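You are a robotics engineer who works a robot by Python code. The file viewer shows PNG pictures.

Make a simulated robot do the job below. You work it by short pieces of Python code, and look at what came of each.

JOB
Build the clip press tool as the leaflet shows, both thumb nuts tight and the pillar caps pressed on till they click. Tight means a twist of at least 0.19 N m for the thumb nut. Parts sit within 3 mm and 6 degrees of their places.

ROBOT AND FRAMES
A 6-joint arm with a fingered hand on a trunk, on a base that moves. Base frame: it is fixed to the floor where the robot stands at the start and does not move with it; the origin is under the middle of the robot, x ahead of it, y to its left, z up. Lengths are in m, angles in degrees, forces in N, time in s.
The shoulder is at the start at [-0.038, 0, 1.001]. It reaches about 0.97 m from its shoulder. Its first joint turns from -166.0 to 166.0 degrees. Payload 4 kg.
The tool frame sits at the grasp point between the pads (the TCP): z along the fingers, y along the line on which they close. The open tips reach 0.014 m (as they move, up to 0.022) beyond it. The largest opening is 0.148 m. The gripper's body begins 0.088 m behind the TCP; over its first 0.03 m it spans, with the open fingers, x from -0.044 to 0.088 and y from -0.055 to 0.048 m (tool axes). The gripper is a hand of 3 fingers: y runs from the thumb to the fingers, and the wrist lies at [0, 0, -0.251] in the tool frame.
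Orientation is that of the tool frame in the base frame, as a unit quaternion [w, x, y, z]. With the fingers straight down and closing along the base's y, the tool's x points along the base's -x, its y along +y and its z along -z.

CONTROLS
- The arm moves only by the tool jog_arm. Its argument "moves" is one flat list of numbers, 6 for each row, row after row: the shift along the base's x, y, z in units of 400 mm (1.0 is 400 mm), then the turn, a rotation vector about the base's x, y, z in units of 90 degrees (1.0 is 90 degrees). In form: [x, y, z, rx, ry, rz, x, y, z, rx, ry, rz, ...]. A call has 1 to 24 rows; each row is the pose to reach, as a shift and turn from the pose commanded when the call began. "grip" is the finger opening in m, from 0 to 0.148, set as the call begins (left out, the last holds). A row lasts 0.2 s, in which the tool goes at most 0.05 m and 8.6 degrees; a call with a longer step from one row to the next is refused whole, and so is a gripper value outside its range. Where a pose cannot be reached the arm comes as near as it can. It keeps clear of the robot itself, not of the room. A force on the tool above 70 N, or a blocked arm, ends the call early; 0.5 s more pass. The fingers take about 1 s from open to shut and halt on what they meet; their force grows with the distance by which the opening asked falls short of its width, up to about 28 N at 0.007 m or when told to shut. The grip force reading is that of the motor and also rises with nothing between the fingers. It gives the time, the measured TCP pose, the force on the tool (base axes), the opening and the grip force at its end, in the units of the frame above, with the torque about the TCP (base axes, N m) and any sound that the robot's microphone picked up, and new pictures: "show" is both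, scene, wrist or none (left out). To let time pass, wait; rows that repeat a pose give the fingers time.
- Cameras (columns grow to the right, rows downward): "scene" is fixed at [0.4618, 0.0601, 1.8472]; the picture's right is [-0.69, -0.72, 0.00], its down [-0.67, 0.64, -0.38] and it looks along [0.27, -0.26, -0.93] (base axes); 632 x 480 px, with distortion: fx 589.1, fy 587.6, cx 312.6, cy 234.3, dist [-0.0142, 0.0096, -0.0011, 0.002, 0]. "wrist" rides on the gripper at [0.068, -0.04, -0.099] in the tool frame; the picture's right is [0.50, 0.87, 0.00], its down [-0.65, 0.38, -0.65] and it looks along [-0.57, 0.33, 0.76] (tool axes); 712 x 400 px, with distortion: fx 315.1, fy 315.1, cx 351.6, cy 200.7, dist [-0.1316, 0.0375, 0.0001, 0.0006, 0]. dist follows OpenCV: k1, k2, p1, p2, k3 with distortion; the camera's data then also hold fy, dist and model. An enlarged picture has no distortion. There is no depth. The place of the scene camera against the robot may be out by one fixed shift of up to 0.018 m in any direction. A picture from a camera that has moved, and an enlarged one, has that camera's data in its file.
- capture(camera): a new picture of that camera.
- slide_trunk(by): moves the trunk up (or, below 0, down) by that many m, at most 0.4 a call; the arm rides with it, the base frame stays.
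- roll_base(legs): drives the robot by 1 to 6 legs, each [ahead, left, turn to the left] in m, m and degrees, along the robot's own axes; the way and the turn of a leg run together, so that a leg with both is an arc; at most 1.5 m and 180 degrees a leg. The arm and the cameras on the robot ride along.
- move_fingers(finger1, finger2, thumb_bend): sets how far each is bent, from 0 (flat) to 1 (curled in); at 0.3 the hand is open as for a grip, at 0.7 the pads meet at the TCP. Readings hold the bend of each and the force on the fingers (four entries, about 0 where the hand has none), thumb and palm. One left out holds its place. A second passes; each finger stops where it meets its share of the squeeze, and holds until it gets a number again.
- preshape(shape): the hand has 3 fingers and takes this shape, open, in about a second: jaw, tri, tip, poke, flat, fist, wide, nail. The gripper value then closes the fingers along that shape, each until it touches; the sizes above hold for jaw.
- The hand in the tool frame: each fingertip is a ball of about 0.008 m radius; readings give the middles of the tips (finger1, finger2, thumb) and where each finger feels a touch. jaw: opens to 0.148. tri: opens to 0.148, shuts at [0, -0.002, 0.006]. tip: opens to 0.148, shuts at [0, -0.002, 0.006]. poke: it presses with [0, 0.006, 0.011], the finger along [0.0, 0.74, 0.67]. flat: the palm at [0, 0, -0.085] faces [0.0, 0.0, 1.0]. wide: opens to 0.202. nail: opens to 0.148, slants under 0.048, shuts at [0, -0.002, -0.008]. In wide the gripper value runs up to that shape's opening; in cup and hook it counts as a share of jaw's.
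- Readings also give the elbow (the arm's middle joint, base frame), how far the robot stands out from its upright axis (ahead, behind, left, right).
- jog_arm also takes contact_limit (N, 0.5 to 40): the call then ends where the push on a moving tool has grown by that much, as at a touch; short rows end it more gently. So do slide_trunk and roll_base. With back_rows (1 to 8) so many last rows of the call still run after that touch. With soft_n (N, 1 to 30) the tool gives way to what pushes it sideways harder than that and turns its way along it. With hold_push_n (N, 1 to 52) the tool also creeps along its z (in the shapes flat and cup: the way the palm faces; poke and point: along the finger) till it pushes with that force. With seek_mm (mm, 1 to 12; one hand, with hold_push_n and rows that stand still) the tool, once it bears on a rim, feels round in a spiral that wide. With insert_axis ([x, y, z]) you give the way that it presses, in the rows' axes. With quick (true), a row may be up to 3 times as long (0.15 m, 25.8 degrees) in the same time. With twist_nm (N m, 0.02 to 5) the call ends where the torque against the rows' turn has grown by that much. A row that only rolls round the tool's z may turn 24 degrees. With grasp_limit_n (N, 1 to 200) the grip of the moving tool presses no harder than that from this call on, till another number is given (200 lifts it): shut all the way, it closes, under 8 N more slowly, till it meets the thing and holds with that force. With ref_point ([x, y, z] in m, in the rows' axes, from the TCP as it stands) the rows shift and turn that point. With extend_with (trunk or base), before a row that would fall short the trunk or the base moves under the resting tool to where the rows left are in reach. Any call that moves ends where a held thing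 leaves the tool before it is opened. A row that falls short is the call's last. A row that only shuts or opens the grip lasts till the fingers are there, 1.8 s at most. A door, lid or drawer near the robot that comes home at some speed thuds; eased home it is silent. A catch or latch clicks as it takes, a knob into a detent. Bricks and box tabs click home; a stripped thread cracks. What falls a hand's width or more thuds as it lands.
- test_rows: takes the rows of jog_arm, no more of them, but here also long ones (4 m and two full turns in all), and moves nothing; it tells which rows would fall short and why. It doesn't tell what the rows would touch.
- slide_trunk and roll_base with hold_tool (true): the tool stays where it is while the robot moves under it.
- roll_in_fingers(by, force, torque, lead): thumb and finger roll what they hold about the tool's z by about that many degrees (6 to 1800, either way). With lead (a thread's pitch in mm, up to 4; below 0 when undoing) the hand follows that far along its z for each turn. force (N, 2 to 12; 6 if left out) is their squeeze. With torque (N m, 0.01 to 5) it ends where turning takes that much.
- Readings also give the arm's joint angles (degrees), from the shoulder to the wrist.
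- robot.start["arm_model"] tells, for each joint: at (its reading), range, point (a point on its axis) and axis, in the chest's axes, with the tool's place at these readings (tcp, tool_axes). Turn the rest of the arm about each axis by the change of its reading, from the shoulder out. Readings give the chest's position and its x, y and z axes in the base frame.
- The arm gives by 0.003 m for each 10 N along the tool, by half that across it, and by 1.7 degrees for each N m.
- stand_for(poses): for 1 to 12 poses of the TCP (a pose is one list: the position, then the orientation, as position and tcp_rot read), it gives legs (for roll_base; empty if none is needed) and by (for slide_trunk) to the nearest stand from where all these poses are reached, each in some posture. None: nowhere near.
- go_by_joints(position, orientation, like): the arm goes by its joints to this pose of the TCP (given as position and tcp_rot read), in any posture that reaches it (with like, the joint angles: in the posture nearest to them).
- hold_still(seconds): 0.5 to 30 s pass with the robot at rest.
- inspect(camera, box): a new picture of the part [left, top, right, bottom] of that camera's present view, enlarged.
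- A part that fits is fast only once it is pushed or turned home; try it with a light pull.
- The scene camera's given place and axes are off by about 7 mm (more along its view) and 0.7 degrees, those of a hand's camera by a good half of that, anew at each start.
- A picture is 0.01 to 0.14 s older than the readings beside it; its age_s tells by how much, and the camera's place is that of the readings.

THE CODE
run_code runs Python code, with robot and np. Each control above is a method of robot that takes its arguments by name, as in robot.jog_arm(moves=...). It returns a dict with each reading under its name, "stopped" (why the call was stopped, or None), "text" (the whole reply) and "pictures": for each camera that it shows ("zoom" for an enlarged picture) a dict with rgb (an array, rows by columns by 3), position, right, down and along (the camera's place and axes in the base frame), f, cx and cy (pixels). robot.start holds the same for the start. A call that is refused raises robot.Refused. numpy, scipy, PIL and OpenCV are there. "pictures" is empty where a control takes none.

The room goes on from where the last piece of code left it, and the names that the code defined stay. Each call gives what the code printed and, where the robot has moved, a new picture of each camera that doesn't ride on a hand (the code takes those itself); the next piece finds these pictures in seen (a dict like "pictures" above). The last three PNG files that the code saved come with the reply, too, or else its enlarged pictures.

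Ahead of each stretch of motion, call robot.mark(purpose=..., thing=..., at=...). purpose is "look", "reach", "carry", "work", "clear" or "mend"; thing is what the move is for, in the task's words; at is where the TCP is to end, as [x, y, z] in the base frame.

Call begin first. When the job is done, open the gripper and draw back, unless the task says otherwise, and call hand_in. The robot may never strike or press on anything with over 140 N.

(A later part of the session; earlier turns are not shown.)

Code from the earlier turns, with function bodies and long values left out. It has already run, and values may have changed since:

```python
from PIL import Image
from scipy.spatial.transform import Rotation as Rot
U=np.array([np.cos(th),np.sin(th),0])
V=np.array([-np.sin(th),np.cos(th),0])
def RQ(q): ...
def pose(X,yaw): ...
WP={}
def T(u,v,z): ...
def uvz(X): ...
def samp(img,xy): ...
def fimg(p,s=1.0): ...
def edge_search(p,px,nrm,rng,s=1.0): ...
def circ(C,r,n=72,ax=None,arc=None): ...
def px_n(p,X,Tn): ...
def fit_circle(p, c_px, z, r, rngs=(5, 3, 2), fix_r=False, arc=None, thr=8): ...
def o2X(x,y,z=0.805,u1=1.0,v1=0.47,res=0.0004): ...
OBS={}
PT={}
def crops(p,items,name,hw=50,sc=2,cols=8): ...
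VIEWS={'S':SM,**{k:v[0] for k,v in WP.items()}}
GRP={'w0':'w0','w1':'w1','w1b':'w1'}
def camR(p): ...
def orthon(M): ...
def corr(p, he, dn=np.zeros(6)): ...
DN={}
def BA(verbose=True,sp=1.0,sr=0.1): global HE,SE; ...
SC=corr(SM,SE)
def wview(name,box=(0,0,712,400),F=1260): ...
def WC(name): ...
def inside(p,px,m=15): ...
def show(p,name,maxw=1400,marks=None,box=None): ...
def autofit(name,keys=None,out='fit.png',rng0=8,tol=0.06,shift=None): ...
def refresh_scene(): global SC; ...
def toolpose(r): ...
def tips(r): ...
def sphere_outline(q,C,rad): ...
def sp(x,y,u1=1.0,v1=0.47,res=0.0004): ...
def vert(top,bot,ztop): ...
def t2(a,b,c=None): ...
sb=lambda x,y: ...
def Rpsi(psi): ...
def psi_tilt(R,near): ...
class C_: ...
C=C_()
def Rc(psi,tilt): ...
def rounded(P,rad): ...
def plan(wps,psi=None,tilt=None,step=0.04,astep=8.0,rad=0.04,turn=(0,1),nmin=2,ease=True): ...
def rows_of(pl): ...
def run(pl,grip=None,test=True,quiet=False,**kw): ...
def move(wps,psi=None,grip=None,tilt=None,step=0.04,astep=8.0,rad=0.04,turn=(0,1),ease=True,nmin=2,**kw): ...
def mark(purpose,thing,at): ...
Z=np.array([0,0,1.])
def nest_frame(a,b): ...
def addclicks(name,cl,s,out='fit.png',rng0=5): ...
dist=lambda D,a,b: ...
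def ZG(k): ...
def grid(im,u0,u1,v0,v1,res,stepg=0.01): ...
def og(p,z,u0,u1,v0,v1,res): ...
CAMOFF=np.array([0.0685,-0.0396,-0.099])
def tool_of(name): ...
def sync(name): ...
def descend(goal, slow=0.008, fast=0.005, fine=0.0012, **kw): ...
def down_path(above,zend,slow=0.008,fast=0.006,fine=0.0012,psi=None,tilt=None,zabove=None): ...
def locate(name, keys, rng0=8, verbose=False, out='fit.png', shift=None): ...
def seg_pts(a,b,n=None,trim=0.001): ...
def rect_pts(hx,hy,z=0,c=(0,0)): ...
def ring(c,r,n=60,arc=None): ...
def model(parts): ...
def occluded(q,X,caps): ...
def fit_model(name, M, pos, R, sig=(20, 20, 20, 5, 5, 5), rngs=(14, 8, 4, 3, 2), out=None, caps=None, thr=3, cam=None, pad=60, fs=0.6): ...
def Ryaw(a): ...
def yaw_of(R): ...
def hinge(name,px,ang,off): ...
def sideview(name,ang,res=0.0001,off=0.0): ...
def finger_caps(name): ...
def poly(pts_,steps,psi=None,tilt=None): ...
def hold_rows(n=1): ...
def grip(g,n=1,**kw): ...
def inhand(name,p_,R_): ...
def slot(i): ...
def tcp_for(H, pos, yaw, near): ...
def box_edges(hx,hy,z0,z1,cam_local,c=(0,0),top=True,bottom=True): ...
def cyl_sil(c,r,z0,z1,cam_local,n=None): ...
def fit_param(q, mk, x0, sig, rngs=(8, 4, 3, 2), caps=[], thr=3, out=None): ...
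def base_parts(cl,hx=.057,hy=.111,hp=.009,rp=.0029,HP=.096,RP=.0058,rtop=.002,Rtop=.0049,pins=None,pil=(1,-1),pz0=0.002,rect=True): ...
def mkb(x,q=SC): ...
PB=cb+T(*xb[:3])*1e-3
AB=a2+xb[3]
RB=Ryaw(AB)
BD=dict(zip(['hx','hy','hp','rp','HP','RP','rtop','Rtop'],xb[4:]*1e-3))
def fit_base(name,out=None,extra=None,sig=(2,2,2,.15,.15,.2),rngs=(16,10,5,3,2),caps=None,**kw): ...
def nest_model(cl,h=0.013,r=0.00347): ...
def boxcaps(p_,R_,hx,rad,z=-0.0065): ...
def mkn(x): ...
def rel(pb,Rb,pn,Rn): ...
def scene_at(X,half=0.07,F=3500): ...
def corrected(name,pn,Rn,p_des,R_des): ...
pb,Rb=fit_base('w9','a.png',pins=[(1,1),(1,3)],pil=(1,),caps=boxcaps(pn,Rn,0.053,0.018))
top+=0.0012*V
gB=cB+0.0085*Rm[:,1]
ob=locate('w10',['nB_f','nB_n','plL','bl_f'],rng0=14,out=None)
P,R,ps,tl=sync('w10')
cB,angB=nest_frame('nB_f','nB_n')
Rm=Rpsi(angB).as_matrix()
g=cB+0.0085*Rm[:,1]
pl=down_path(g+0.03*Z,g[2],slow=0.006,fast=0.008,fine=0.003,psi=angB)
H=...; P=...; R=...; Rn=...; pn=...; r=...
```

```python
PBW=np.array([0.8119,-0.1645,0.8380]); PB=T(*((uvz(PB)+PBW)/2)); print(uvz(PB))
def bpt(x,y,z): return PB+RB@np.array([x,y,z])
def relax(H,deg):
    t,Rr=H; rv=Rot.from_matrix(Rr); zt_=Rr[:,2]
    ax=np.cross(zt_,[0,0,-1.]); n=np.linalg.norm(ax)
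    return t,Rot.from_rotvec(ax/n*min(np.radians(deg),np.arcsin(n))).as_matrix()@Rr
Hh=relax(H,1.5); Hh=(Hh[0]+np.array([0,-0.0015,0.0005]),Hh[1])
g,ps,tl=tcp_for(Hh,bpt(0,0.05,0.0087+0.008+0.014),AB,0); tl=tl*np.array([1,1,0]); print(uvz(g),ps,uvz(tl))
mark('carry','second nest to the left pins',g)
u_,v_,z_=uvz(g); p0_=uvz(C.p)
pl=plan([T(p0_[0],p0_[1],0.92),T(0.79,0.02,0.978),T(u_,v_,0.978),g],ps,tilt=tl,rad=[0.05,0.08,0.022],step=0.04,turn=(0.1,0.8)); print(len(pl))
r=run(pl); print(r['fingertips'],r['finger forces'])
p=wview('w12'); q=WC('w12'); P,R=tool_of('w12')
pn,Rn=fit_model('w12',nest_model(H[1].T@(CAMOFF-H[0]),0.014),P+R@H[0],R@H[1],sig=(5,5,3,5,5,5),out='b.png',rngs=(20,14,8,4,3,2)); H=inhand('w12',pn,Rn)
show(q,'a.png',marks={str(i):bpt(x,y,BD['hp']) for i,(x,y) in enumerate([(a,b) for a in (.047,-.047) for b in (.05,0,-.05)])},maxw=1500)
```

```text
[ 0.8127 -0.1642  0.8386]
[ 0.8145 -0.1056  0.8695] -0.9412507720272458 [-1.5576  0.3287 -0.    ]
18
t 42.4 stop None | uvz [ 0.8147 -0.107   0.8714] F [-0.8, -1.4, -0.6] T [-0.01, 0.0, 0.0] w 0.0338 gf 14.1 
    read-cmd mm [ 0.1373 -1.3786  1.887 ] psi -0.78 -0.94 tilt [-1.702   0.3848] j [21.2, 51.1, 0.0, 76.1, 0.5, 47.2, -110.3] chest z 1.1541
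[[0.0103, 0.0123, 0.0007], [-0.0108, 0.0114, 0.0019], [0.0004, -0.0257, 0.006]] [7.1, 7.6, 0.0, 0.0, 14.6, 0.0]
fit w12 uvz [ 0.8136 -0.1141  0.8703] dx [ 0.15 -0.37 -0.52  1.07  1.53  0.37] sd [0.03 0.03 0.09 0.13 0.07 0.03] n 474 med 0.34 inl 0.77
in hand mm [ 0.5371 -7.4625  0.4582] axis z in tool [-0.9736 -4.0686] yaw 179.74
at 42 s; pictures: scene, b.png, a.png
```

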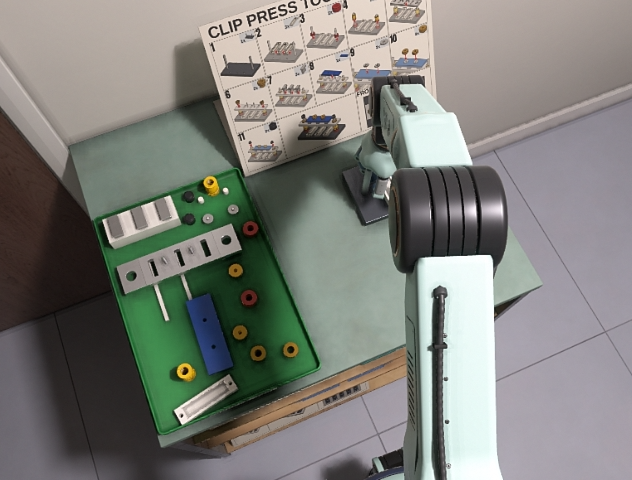

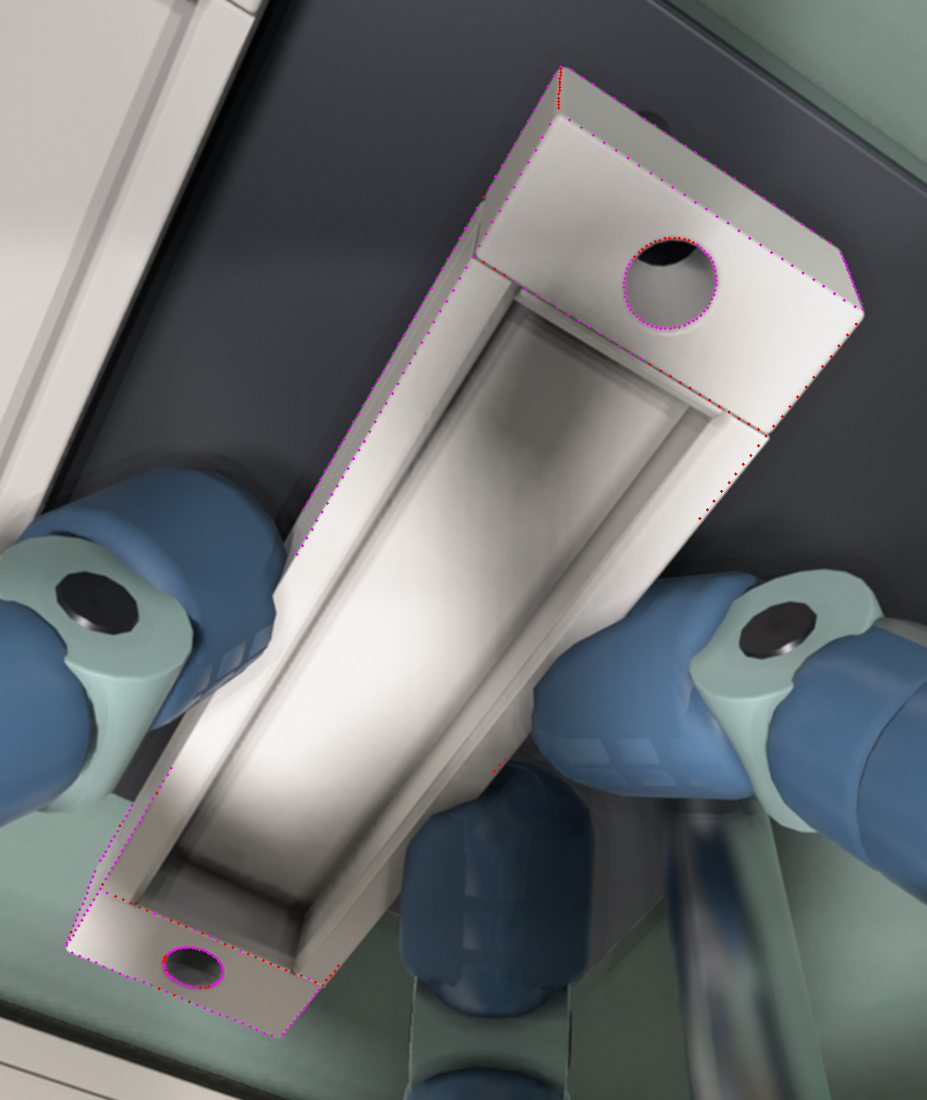

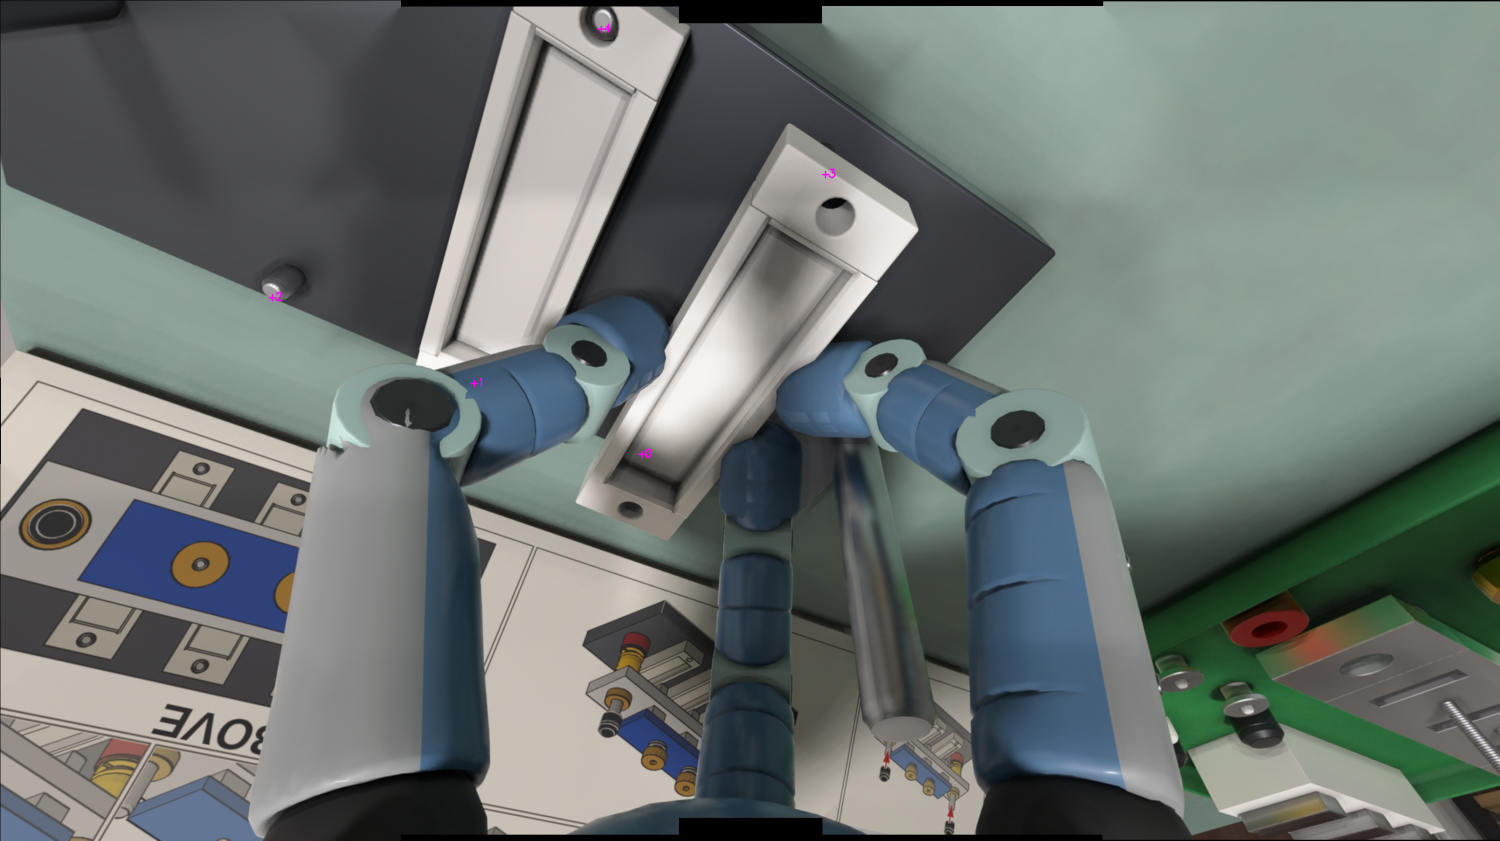

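```python
def nestcaps(ys): return sum([boxcaps(bpt(0,y,0.014),RB,0.053,0.0175) for y in ys],[])
pb,Rb=fit_base('w12','a.png',pins=[(1,3)],pil=(1,),caps=boxcaps(pn,Rn,0.053,0.018)+nestcaps([0]),rngs=(20,12,6,3,2),extra=lambda cl:[ring((-0.047,0,BD['hp']),0.0019,40)])
rel(pb,Rb,pn,Rn)
pm,Rm_=fit_model('w12',nest_model(Rb.T@(WC('w12')['position']-pb),0.014),pb+0.014*Z,Rb,sig=(2,2,2,.1,.1,1),out='b.png',rngs=(8,4,3,2)); rel(pb,Rb,pm,Rm_)
```

```text
fit w12 uvz [ 0.8113 -0.1648  0.8378] dx [-1.43 -0.61 -0.82  0.    0.07 -0.15] sd [0.04 0.05 0.05 0.07 0.08 0.03] n 281 med 0.63 inl 0.62
rel mm [ 1.13 50.68 32.54] rot [2.33 1.21 0.53]
fit w12 uvz [ 0.8115 -0.1646  0.8508] dx [ 0.21  0.15 -0.97 -0.13  0.03 -0.08] sd [0.05 0.04 0.17 0.09 0.1  0.04] n 296 med 0.67 inl 0.67
rel mm [ 0.19  0.16 13.03] rot [-0.14  0.03 -0.08]
at 42 s; pictures: a.png, b.png
```

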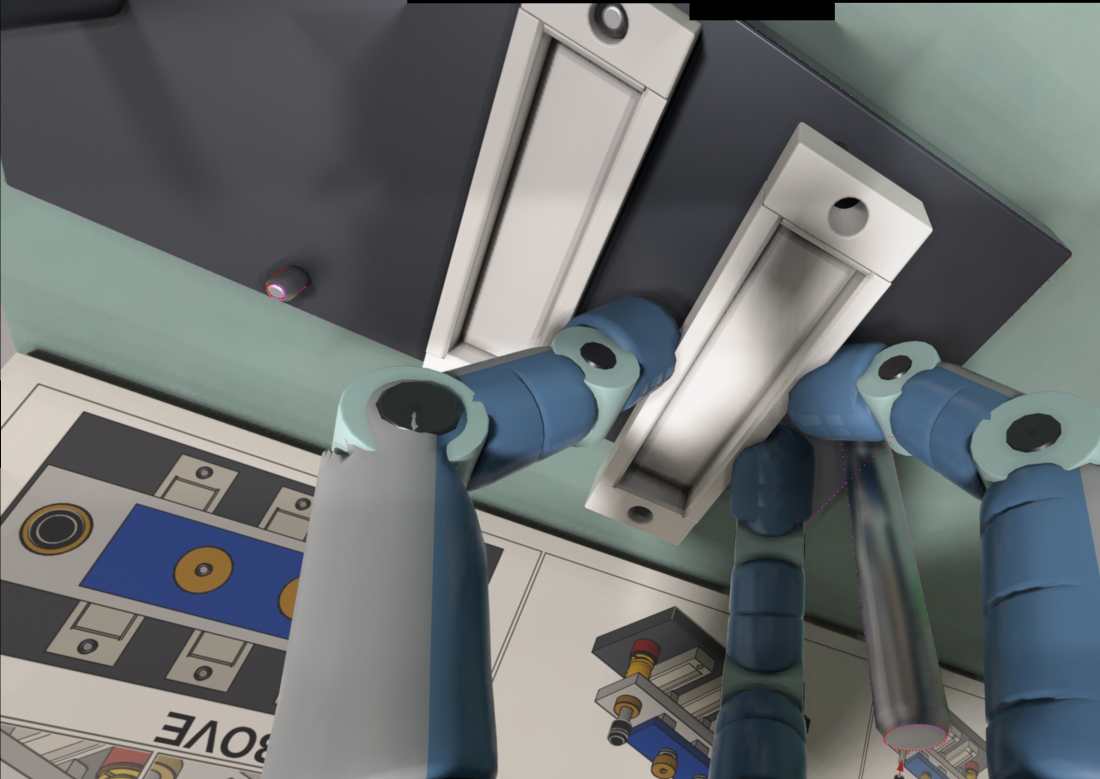

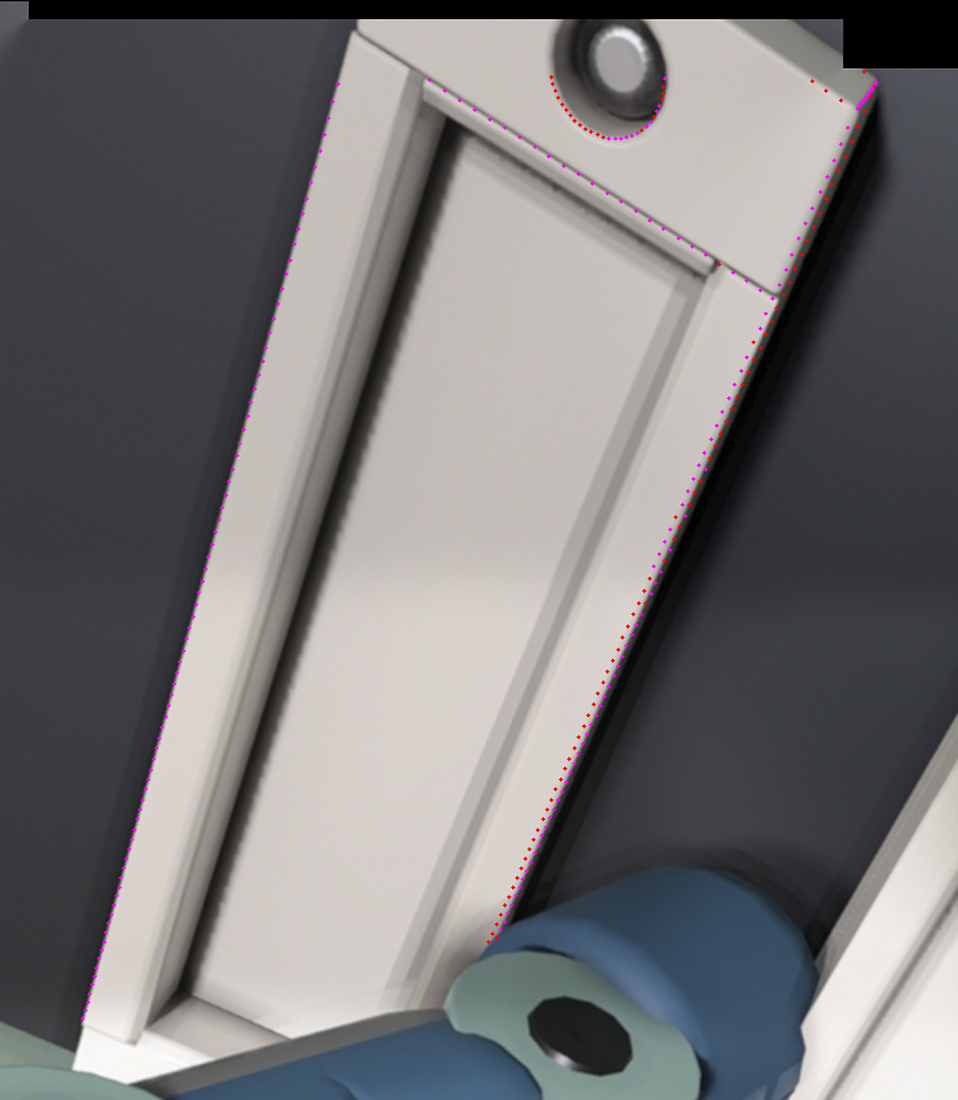

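```python
Rdes=Rb@Rot.from_rotvec([1.2,0,0],degrees=True).as_matrix()
g,ps,tl=corrected('w12',pn,Rn,pb+Rb@np.array([0,0.04975,0.014]),Rdes); print(uvz(g-C.p)*1000,ps,uvz(tl))
mark('carry','second nest onto the left pins',g)
pl=down_path(g+0.0135*Z,g[2]-0.001,slow=0.0145,fast=0.003,fine=0.0016,psi=ps,tilt=tl); print(len(pl))
r=run(pl,contact_limit=4); print('left mm',(C.p[2]-g[2])*1000,r['finger forces'])
p=wview('w13'); P,R=tool_of('w13')
pn,Rn=fit_model('w13',nest_model(H[1].T@(CAMOFF-H[0]),0.014),P+R@H[0],R@H[1],sig=(5,5,3,5,5,5),out='b.png')
pb,Rb=fit_base('w13','a.png',pins=[(1,3)],pil=(1,),caps=boxcaps(pn,Rn,0.053,0.018)+nestcaps([0]),rngs=(20,12,6,3,2)); rel(pb,Rb,pn,Rn)
```

```text
[ -1.1051  -0.9108 -18.6777] -1.51953742624994 [-2.719  -0.8321  0.    ]
12
t 45.7 stop stopped in row 12: the force on the tool changed by as much as was asked; the commanded pose now lies on the row's line, as far along as the tool got | uvz [ 0.8152 -0.1066  0.8521] F [0.7, -0.2, 0.7] T [-0.05, -0.02, 0.01] w 0.0333 gf 14.0 
    stopped in row 12: the force on the tool changed by as much as was asked; the commanded pose now lies on the row's line, as far along as the tool got
left mm 1.2646773903611797 [6.9, 6.9, 0.0, 0.1, 14.2, 0.0]
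fit w13 uvz [ 0.8135 -0.1143  0.852 ] dx [-0.05  0.2   0.32 -0.59 -0.17  0.11] sd [0.03 0.02 0.08 0.12 0.07 0.03] n 478 med 0.37 inl 0.71
fit w13 uvz [ 0.8117 -0.1645  0.8379] dx [-1.08 -0.35 -0.68  0.14  0.06 -0.06] sd [0.05 0.04 0.07 0.06 0.08 0.03] n 224 med 0.62 inl 0.69
rel mm [ 0.77 50.27 13.92] rot [ 0.69 -0.04 -0.32]
at 46 s; pictures: scene, b.png, a.png
```

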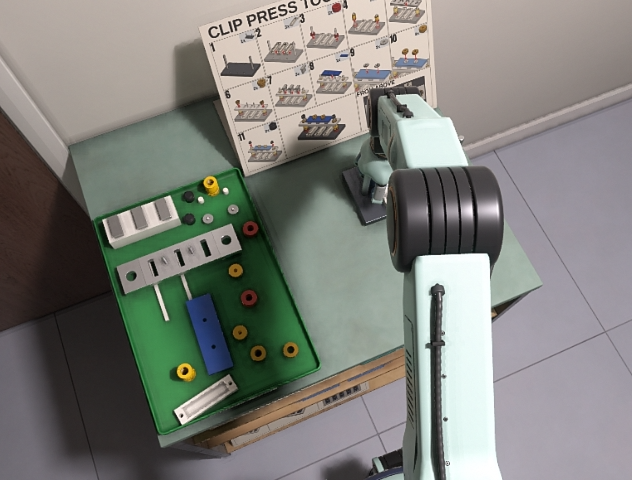

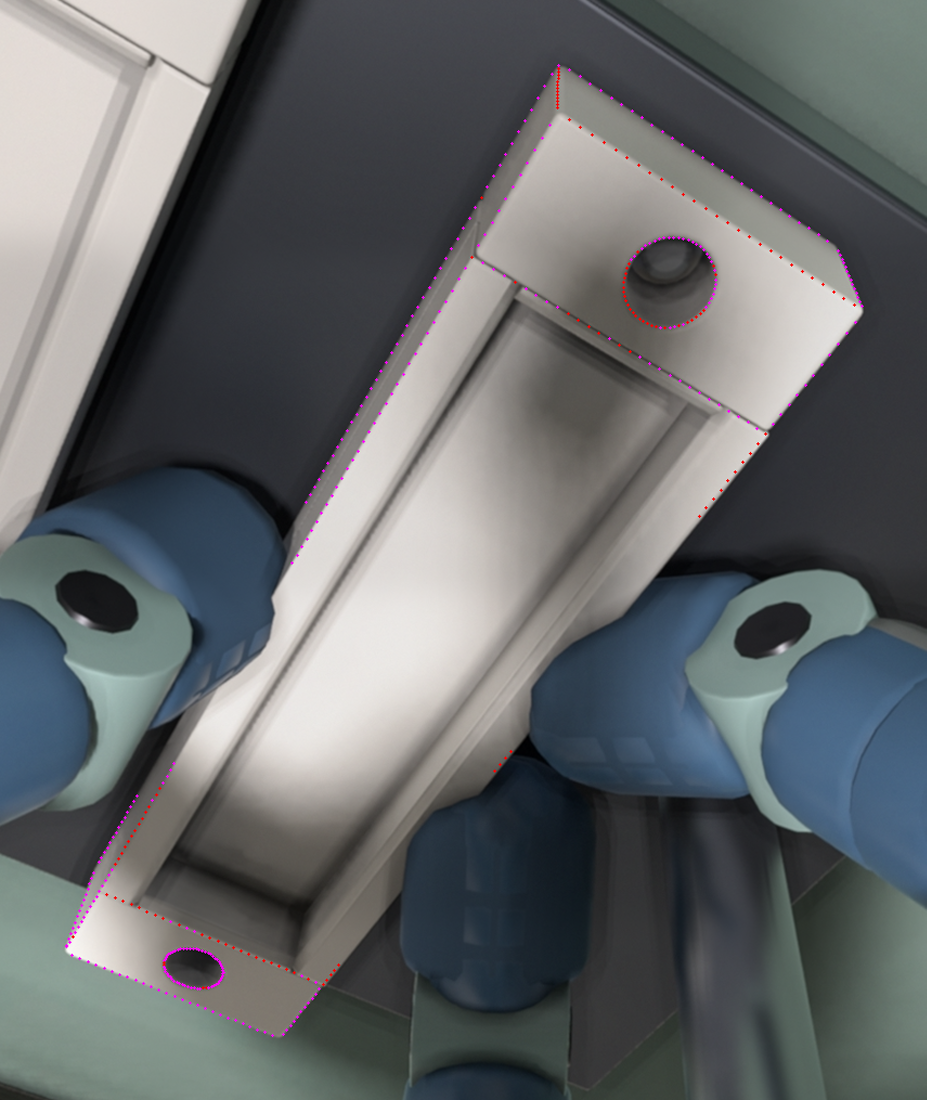

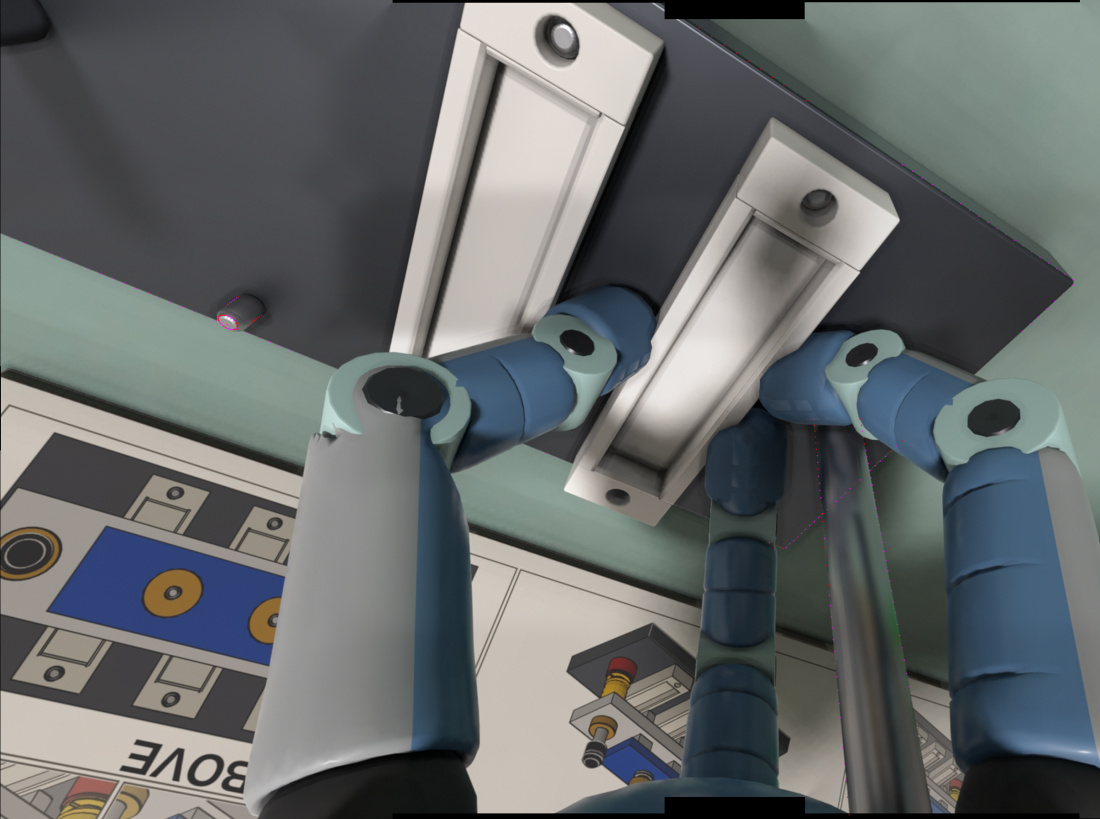

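```python
PB=T(0.8116,-0.1645,0.8379); AB=AB-0.12; RB=Ryaw(AB)
top=C.p.copy(); top[2]=0.968
cC,angC=nest_frame('nC_l','nC_r'); print(uvz(cC),angC)
psC=angC-180; Rm=Rpsi(psC).as_matrix(); gC=cC-0.0177*Rm[:,1]; gC[2]=0.882
mark('clear','second nest',top)
pl=hold_rows()+plan([top],tilt=np.zeros(3),step=0.035,turn=(0.3,1))
r=run(pl,grip=0.0465)
mark('reach','third nest',gC)
pl=plan([T(0.76,-0.02,0.975),np.r_[gC[:2],0.95],gC],psC,rad=[0.05,0.06],turn=(0,0.9),step=0.045); print(len(pl))
r=run(pl,grip=0.052); print(r['fingertips'])
p=wview('w14'); 
pn,Rn=fit_model('w14',nest_model(Ryaw(angC).T@(WC('w14')['position']-cC),0.014),cC,Ryaw(angC),sig=(3,3,2,.15,.15,1),out='b.png',rngs=(20,12,6,3,2)); inhand('w14',pn,Rn)
show(WC('w14'),'a.png',marks={k:PT[k] for k in PT},maxw=1400)
q=WC('w14'); Image.fromarray(og(SC,cC[2],0.53,0.65,0.25,0.425,0.00015)).save('c.png')
```

```text
[0.568  0.3268 0.8384] 101.38937306068188
t 47.9 stop None | uvz [ 0.8148 -0.1046  0.9671] F [0.0, 0.3, -1.0] T [0.03, 0.01, -0.01] w 0.046 gf 0.1 
    read-cmd mm [-0.3678  2.0062 -0.9   ] psi -1.97 -1.86 tilt [-1.3102 -1.1581] j [21.7, 41.6, 0.0, 77.3, 1.5, 54.4, -110.5] chest z 1.154
14
t 51.1 stop None | uvz [0.5509 0.3238 0.8811] F [-0.1, -0.1, -0.1] T [0.0, -0.02, 0.0] w 0.0507 gf 0.1 
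    read-cmd mm [ 0.2872  0.5438 -0.9   ] psi -78.7 -78.61 tilt [-1.2548  0.8117] j [-33.8, 27.5, 0.0, 129.8, -11.3, 19.7, 33.2] chest z 1.1541
[[0.029, 0.0166, 0.0058], [-0.0288, 0.0173, 0.0055], [0.0005, -0.0335, 0.0067]]
fit w14 uvz [0.5675 0.3267 0.837 ] dx [-0.44 -0.08 -1.41  0.05 -0.27 -0.06] sd [0.05 0.03 0.12 0.1  0.11 0.05] n 564 med 0.44 inl 0.7
in hand mm [ 0.0368 18.7532 42.543 ] axis z in tool [-0.9728 -1.4158] yaw 0.02
at 51 s; pictures: scene, b.png, a.png, c.png
```

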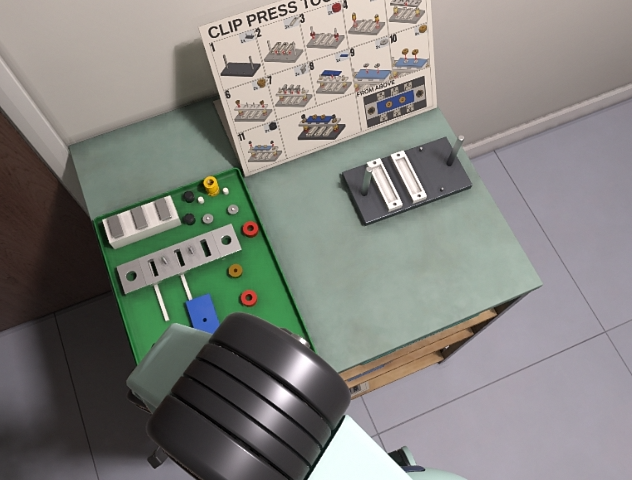

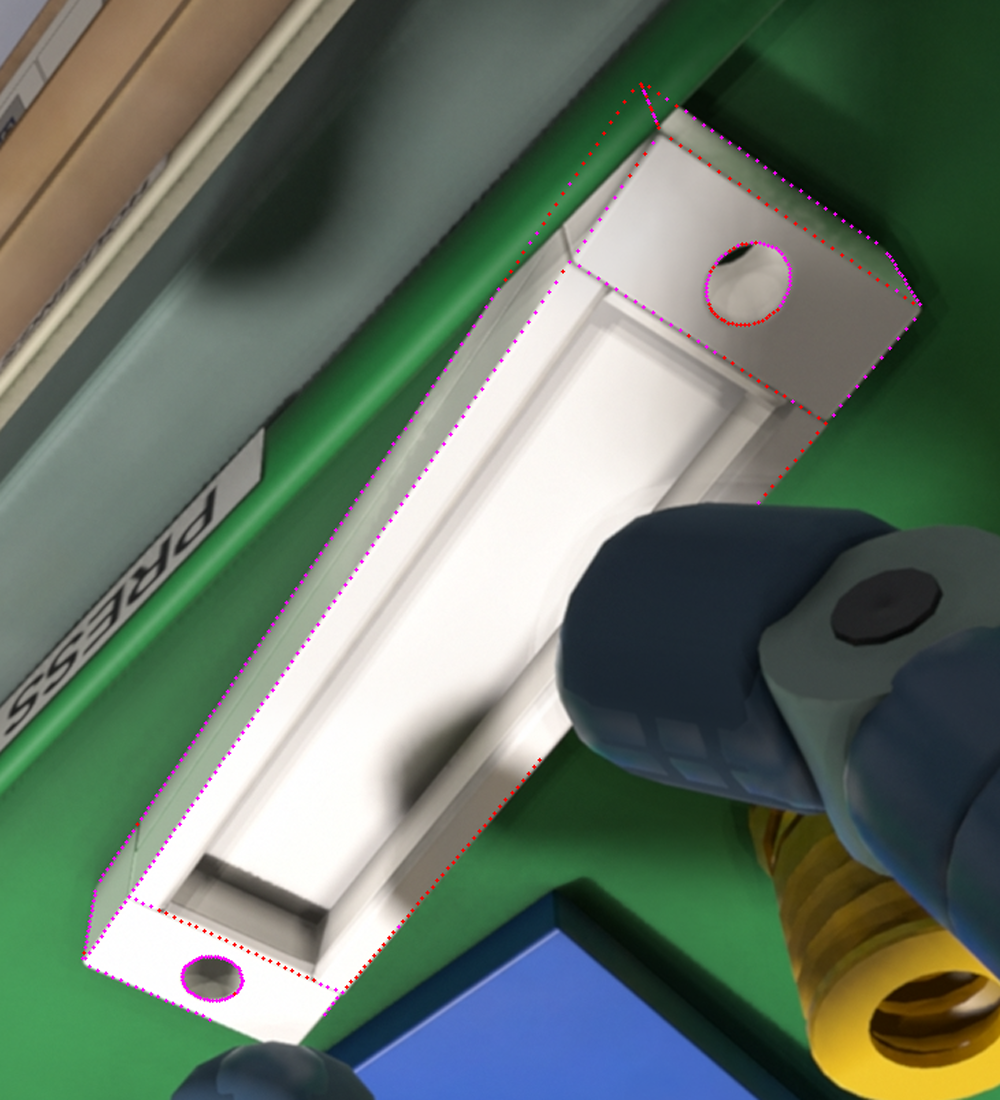

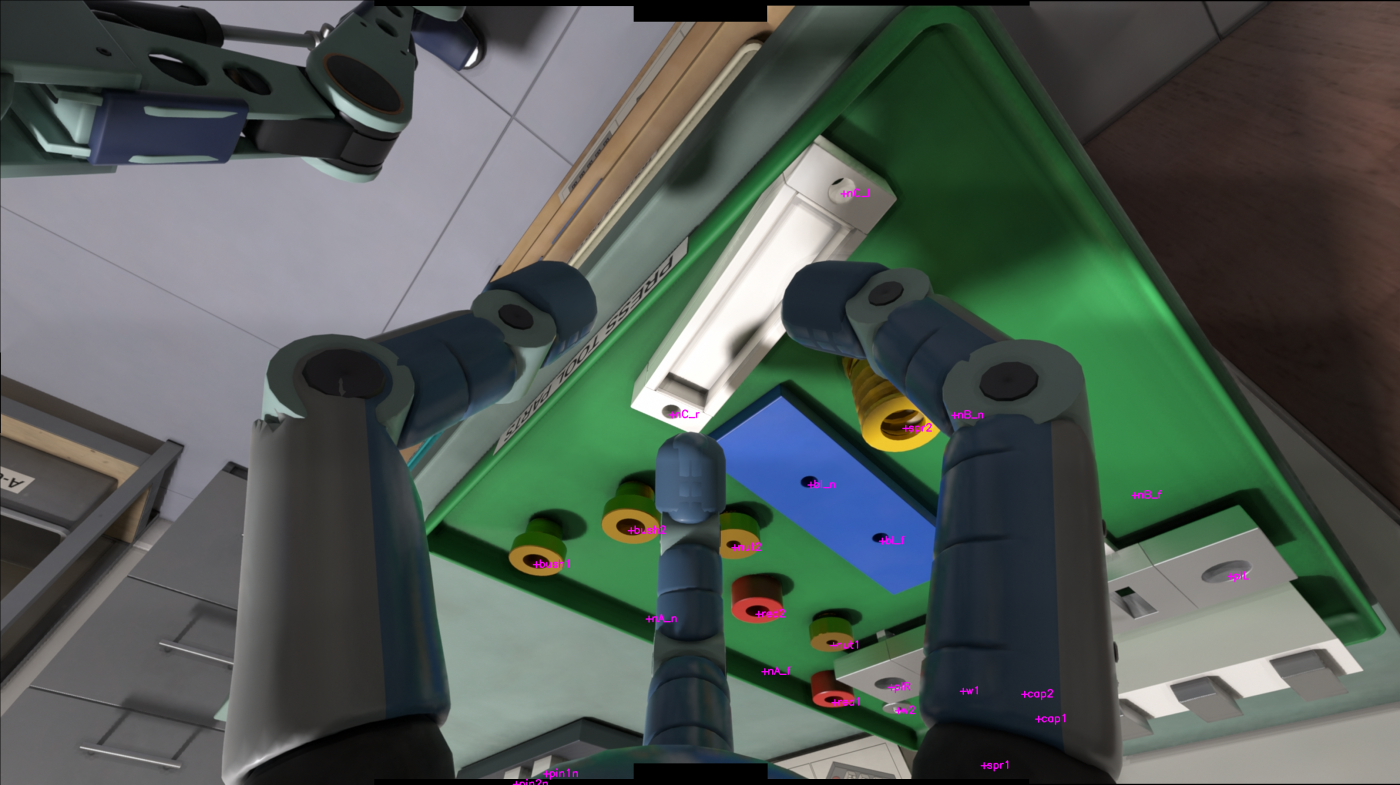

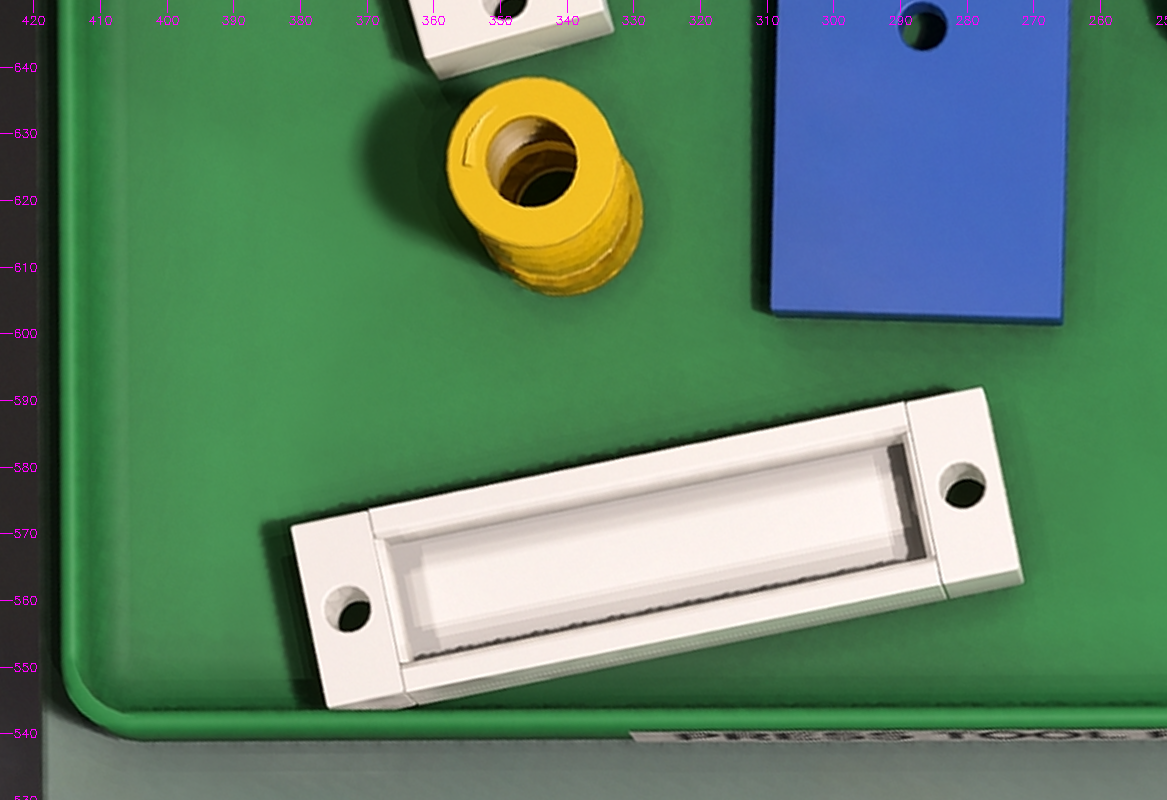

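```python
def setC(name,fitpos=None,mappos=None):
    # commanded pose := measured pose of this view (shifted so that a fitted thing lands on its map place)
    if fitpos is not None:
        d=DN.get(name,np.zeros(6)).copy(); d[:3]+=(mappos-fitpos)*1000; DN[name]=d
    P,R=tool_of(name); ps,tl=psi_tilt(Rot.from_matrix(R),C.psi); ps2,tl2=psi_tilt(RQ(WP[name][1]['tcp_rot']),C.psi)
    print('setC',uvz(P),'was off mm',uvz(P-C.p)*1000,'psi',round(ps,2),'tilt',uvz((tl+tl2)/2)[:2])
    C.p=P.copy(); C.psi=(ps+ps2)/2; C.tilt=(tl+tl2)/2*np.array([1,1,0])
setC('w14',pn,cC)
zt=cC[2]; g0=cC-0.017*Rm[:,1]; g0[2]=zt+0.0082; g1=T(0.561,0.3508,g0[2])
mark('work','third nest',g1)
pl=down_path(g0+0.016*Z,g0[2],slow=0.009,fast=0.007,fine=0.0023,psi=psC,tilt=np.zeros(3))
a0=psC
for f,fr in zip([0.05,0.15,0.3,0.45,0.6,0.75,0.9,1],[0.12,0.3,0.48,0.64,0.78,0.9,0.97,1]):
    pp=uvz(g0)+(uvz(g1)-uvz(g0))*np.array([fr,f,0]); pl.append((T(*pp),a0+(-90-a0)*fr,np.zeros(3)))
print(len(pl))
r=run(pl,contact_limit=4); print(r['fingertips'],r['finger forces'])
p=wview('w15'); locate('w15',['bush1','bush2','red2','plL','spr2','bl_n'],rng0=12,out=None); sync('w15')
c1=T(0.5765,0.349,zt)
pn,Rn=fit_model('w15',nest_model(Ryaw(90).T@(WC('w15')['position']-c1),0.014),c1,Ryaw(90),sig=(3,3,.5,.15,.15,2),out='b.png',rngs=(25,14,8,4,2)); inhand('w15',pn,Rn); print(yaw_of(Rn))
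show(WC('w15'),'a.png',marks={k:PT[k] for k in PT if k[0]!='n'},maxw=1400)
```

```text
setC [0.5503 0.3239 0.8813] was off mm [-0.3325  0.6443 -0.6872] psi -78.64 tilt [-1.2179  0.8714]
17
t 55.1 stop None | uvz [0.5609 0.3502 0.8483] F [0.5, -0.2, -0.4] T [0.0, -0.02, 0.03] w 0.0516 gf 0.1 
    read-cmd mm [-0.1365 -0.6051  1.6911] psi -89.9 -90.0 tilt [-0.4438  0.1621] j [-35.5, 34.1, 0.0, 125.8, -12.5, 16.3, 47.4] chest z 1.1541
[[0.029, 0.0166, 0.0058], [-0.0288, 0.0173, 0.0055], [0.0005, -0.0335, 0.0067]] [0.2, 0.1, 0.0, 0.1, 0.0, 0.0]
locate w15 dn [-0.0725  0.4324 -0.4998  0.0008 -0.1397 -0.0298] {'bush1': 0.05, 'bush2': 0.07, 'red2': 0.1, 'plL': 0.32, 'spr2': 0.09, 'bl_n': 0.07}
cam tcp [0.5605 0.3499 0.8473] minus cmd [-0.4846 -0.9199  0.7093] psi -89.83 tilt [-0.2827  0.1742]
fit w15 uvz [0.5772 0.3477 0.8386] dx [ 0.68 -1.33  0.14 -0.06 -0.31  2.09] sd [0.05 0.04 0.12 0.09 0.11 0.05] n 436 med 0.46 inl 0.64
in hand mm [-2.2172 16.6809  8.7258] axis z in tool [-0.2269 -0.4857] yaw -1.93
92.09151951700524
at 55 s; pictures: scene, b.png, a.png
```

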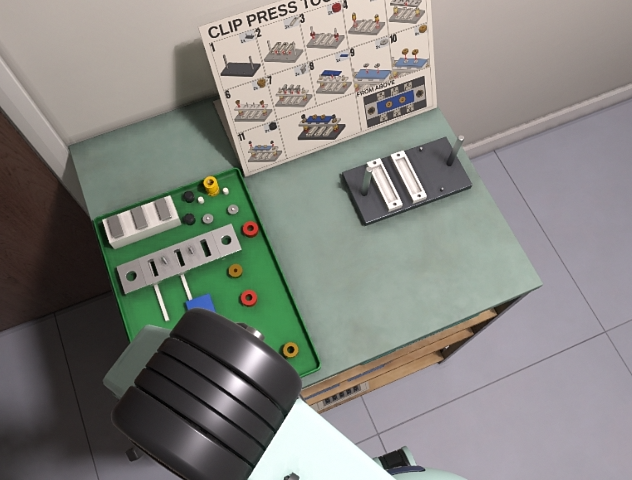

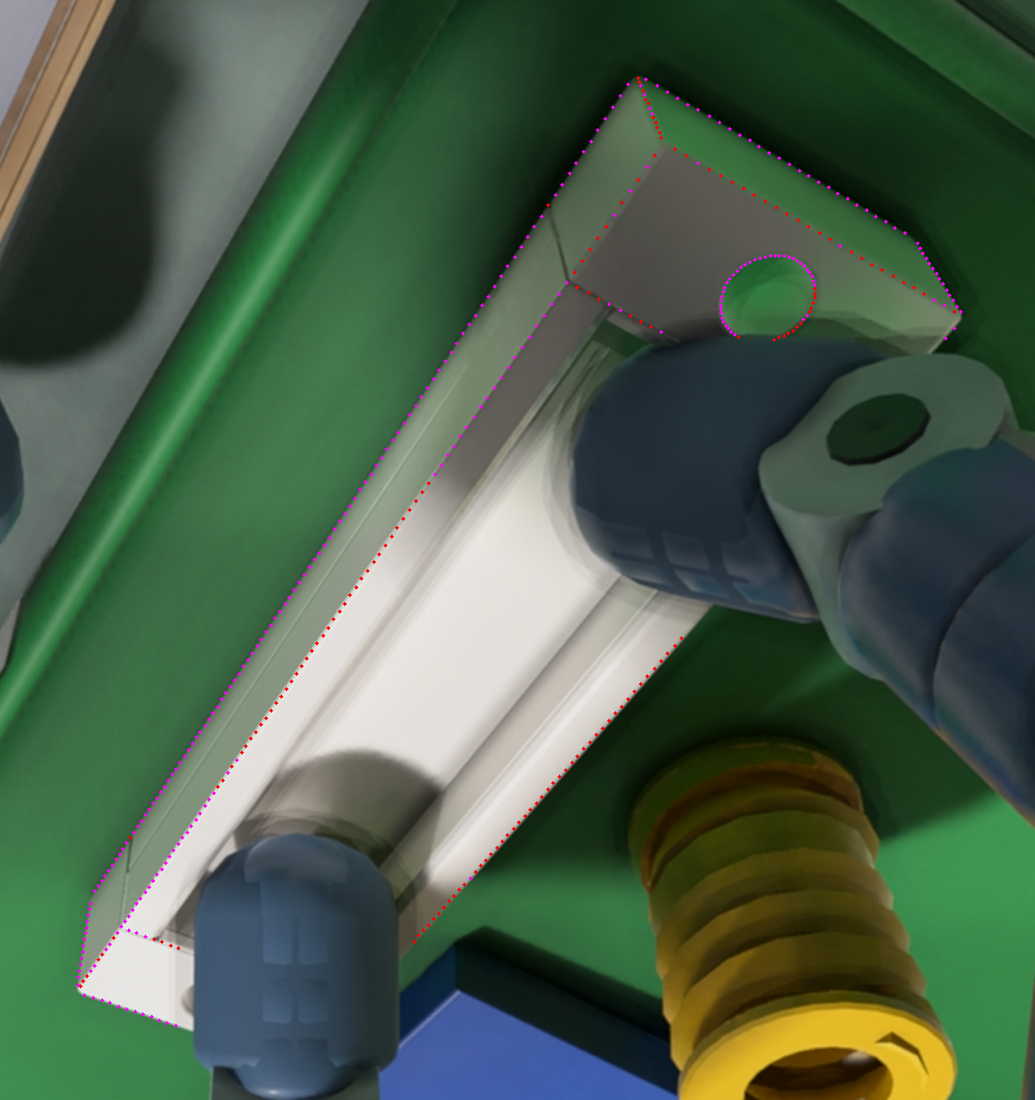

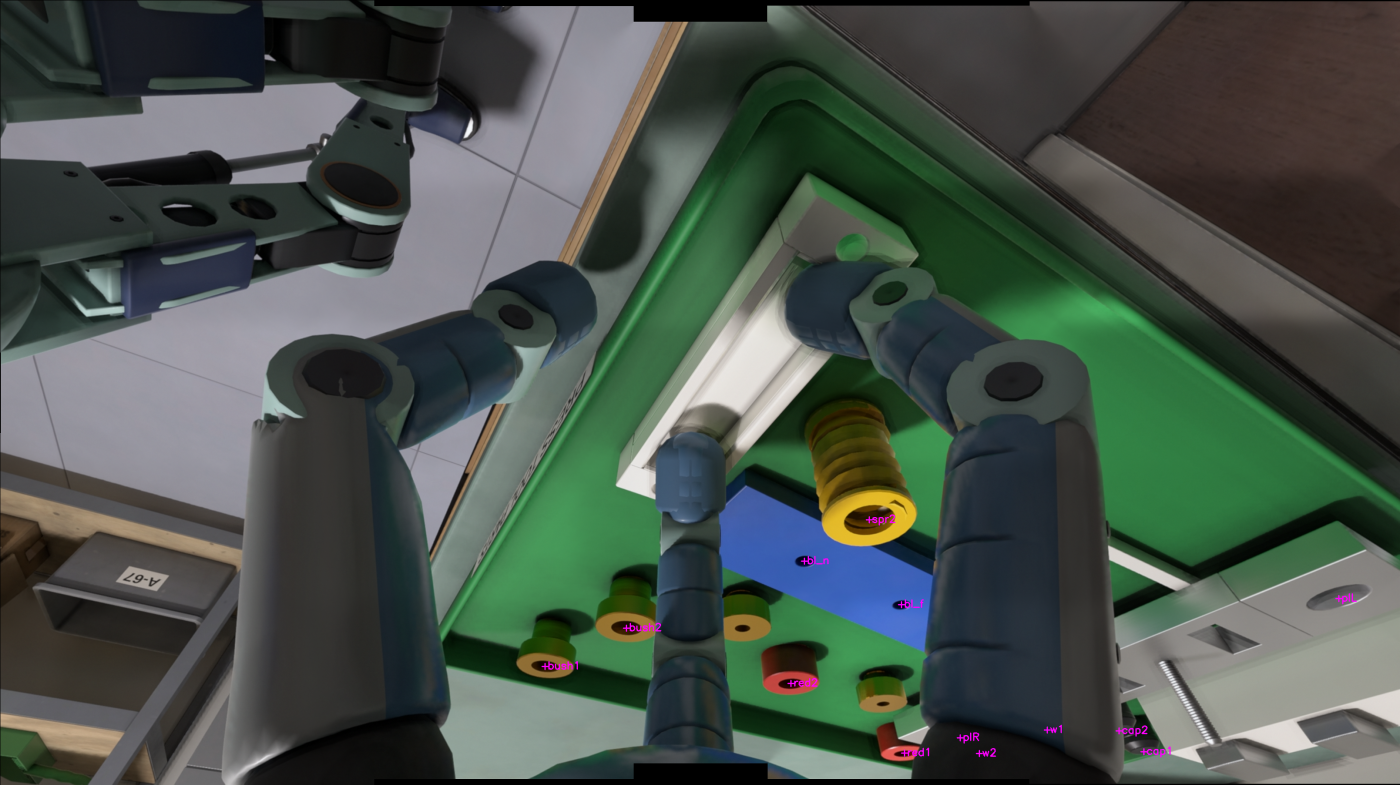

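```python
setC('w15'); C.tilt=np.zeros(3)
cC2=pn.copy(); g=T(0.5862,0.3482,zt+0.0012)
mark('reach','third nest',g); p0_=uvz(C.p)
pl=poly([T(p0_[0]-0.0005,p0_[1]-0.0005,zt+0.0145),T(p0_[0]+0.003,p0_[1]-0.001,zt+0.0185),T(0.583,0.3482,zt+0.0185),T(0.5862,0.3482,zt+0.0155),g],[0.005,0.005,0.005,0.005,0.0025],psi=-88.2)
print(len(pl))
r=run(pl,grip=0.047,contact_limit=3); print(r['fingertips'],r['finger forces'],r.get('touch'))
if not r['stopped']:
    r=grip(0.025,grasp_limit_n=14)
p=wview('w16'); P,R=tool_of('w16')
pn,Rn=fit_model('w16',nest_model(Ryaw(92).T@(WC('w16')['position']-cC2),0.014),cC2,Ryaw(92),sig=(5,5,3,5,5,5),out='b.png',rngs=(24,14,8,4,3,2)); H=inhand('w16',pn,Rn)
show(WC('w16'),'a.png',marks={k:PT[k] for k in PT if k[0]!='n'},maxw=1400)
```

```text
setC [0.5605 0.3499 0.8473] was off mm [-0.4846 -0.9199  0.7093] psi -89.83 tilt [-0.3633  0.1682]
15
t 58.6 stop None | uvz [0.5861 0.3477 0.8408] F [0.6, -0.2, 1.0] T [0.0, 0.0, -0.01] w 0.0453 gf 0.0 
    read-cmd mm [-0.1419 -0.4638  1.1911] psi -88.09 -88.2 tilt [-0.4464  0.1551] j [-33.2, 36.3, 0.0, 121.9, -10.9, 17.7, 41.7] chest z 1.1541
[[0.0273, 0.0153, 0.0056], [-0.0272, 0.0153, 0.0057], [0.0, -0.0322, 0.0063]] [0.1, 0.1, 0.1, 0.1, 0.2, 0.1] None
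t 59.7 stop None | uvz [0.586  0.3478 0.8406] F [0.3, -0.2, 0.8] T [0.04, -0.01, -0.02] w 0.0329 gf 13.6 
    tips [[0.0104, 0.0113, 0.0018], [-0.0105, 0.0122, 0.002], [-0.0005, -0.0261, 0.0059]] ff [7.2, 7.2, 0.0, 0.0, 14.7] touch [[0.0097, 0.0067, 0.0046], [-0.01, 0.0072, 0.0047], [-0.0004, -0.0208, 0.0072]]
fit w16 uvz [0.5781 0.3472 0.8395] dx [ 0.89 -0.52  0.94  0.3  -3.17  0.23] sd [0.03 0.03 0.09 0.09 0.13 0.03] n 480 med 0.35 inl 0.76
in hand mm [ 0.3095 -7.3253  0.2691] axis z in tool [-0.5131 -3.3627] yaw -0.35
at 60 s; pictures: scene, b.png, a.png
```

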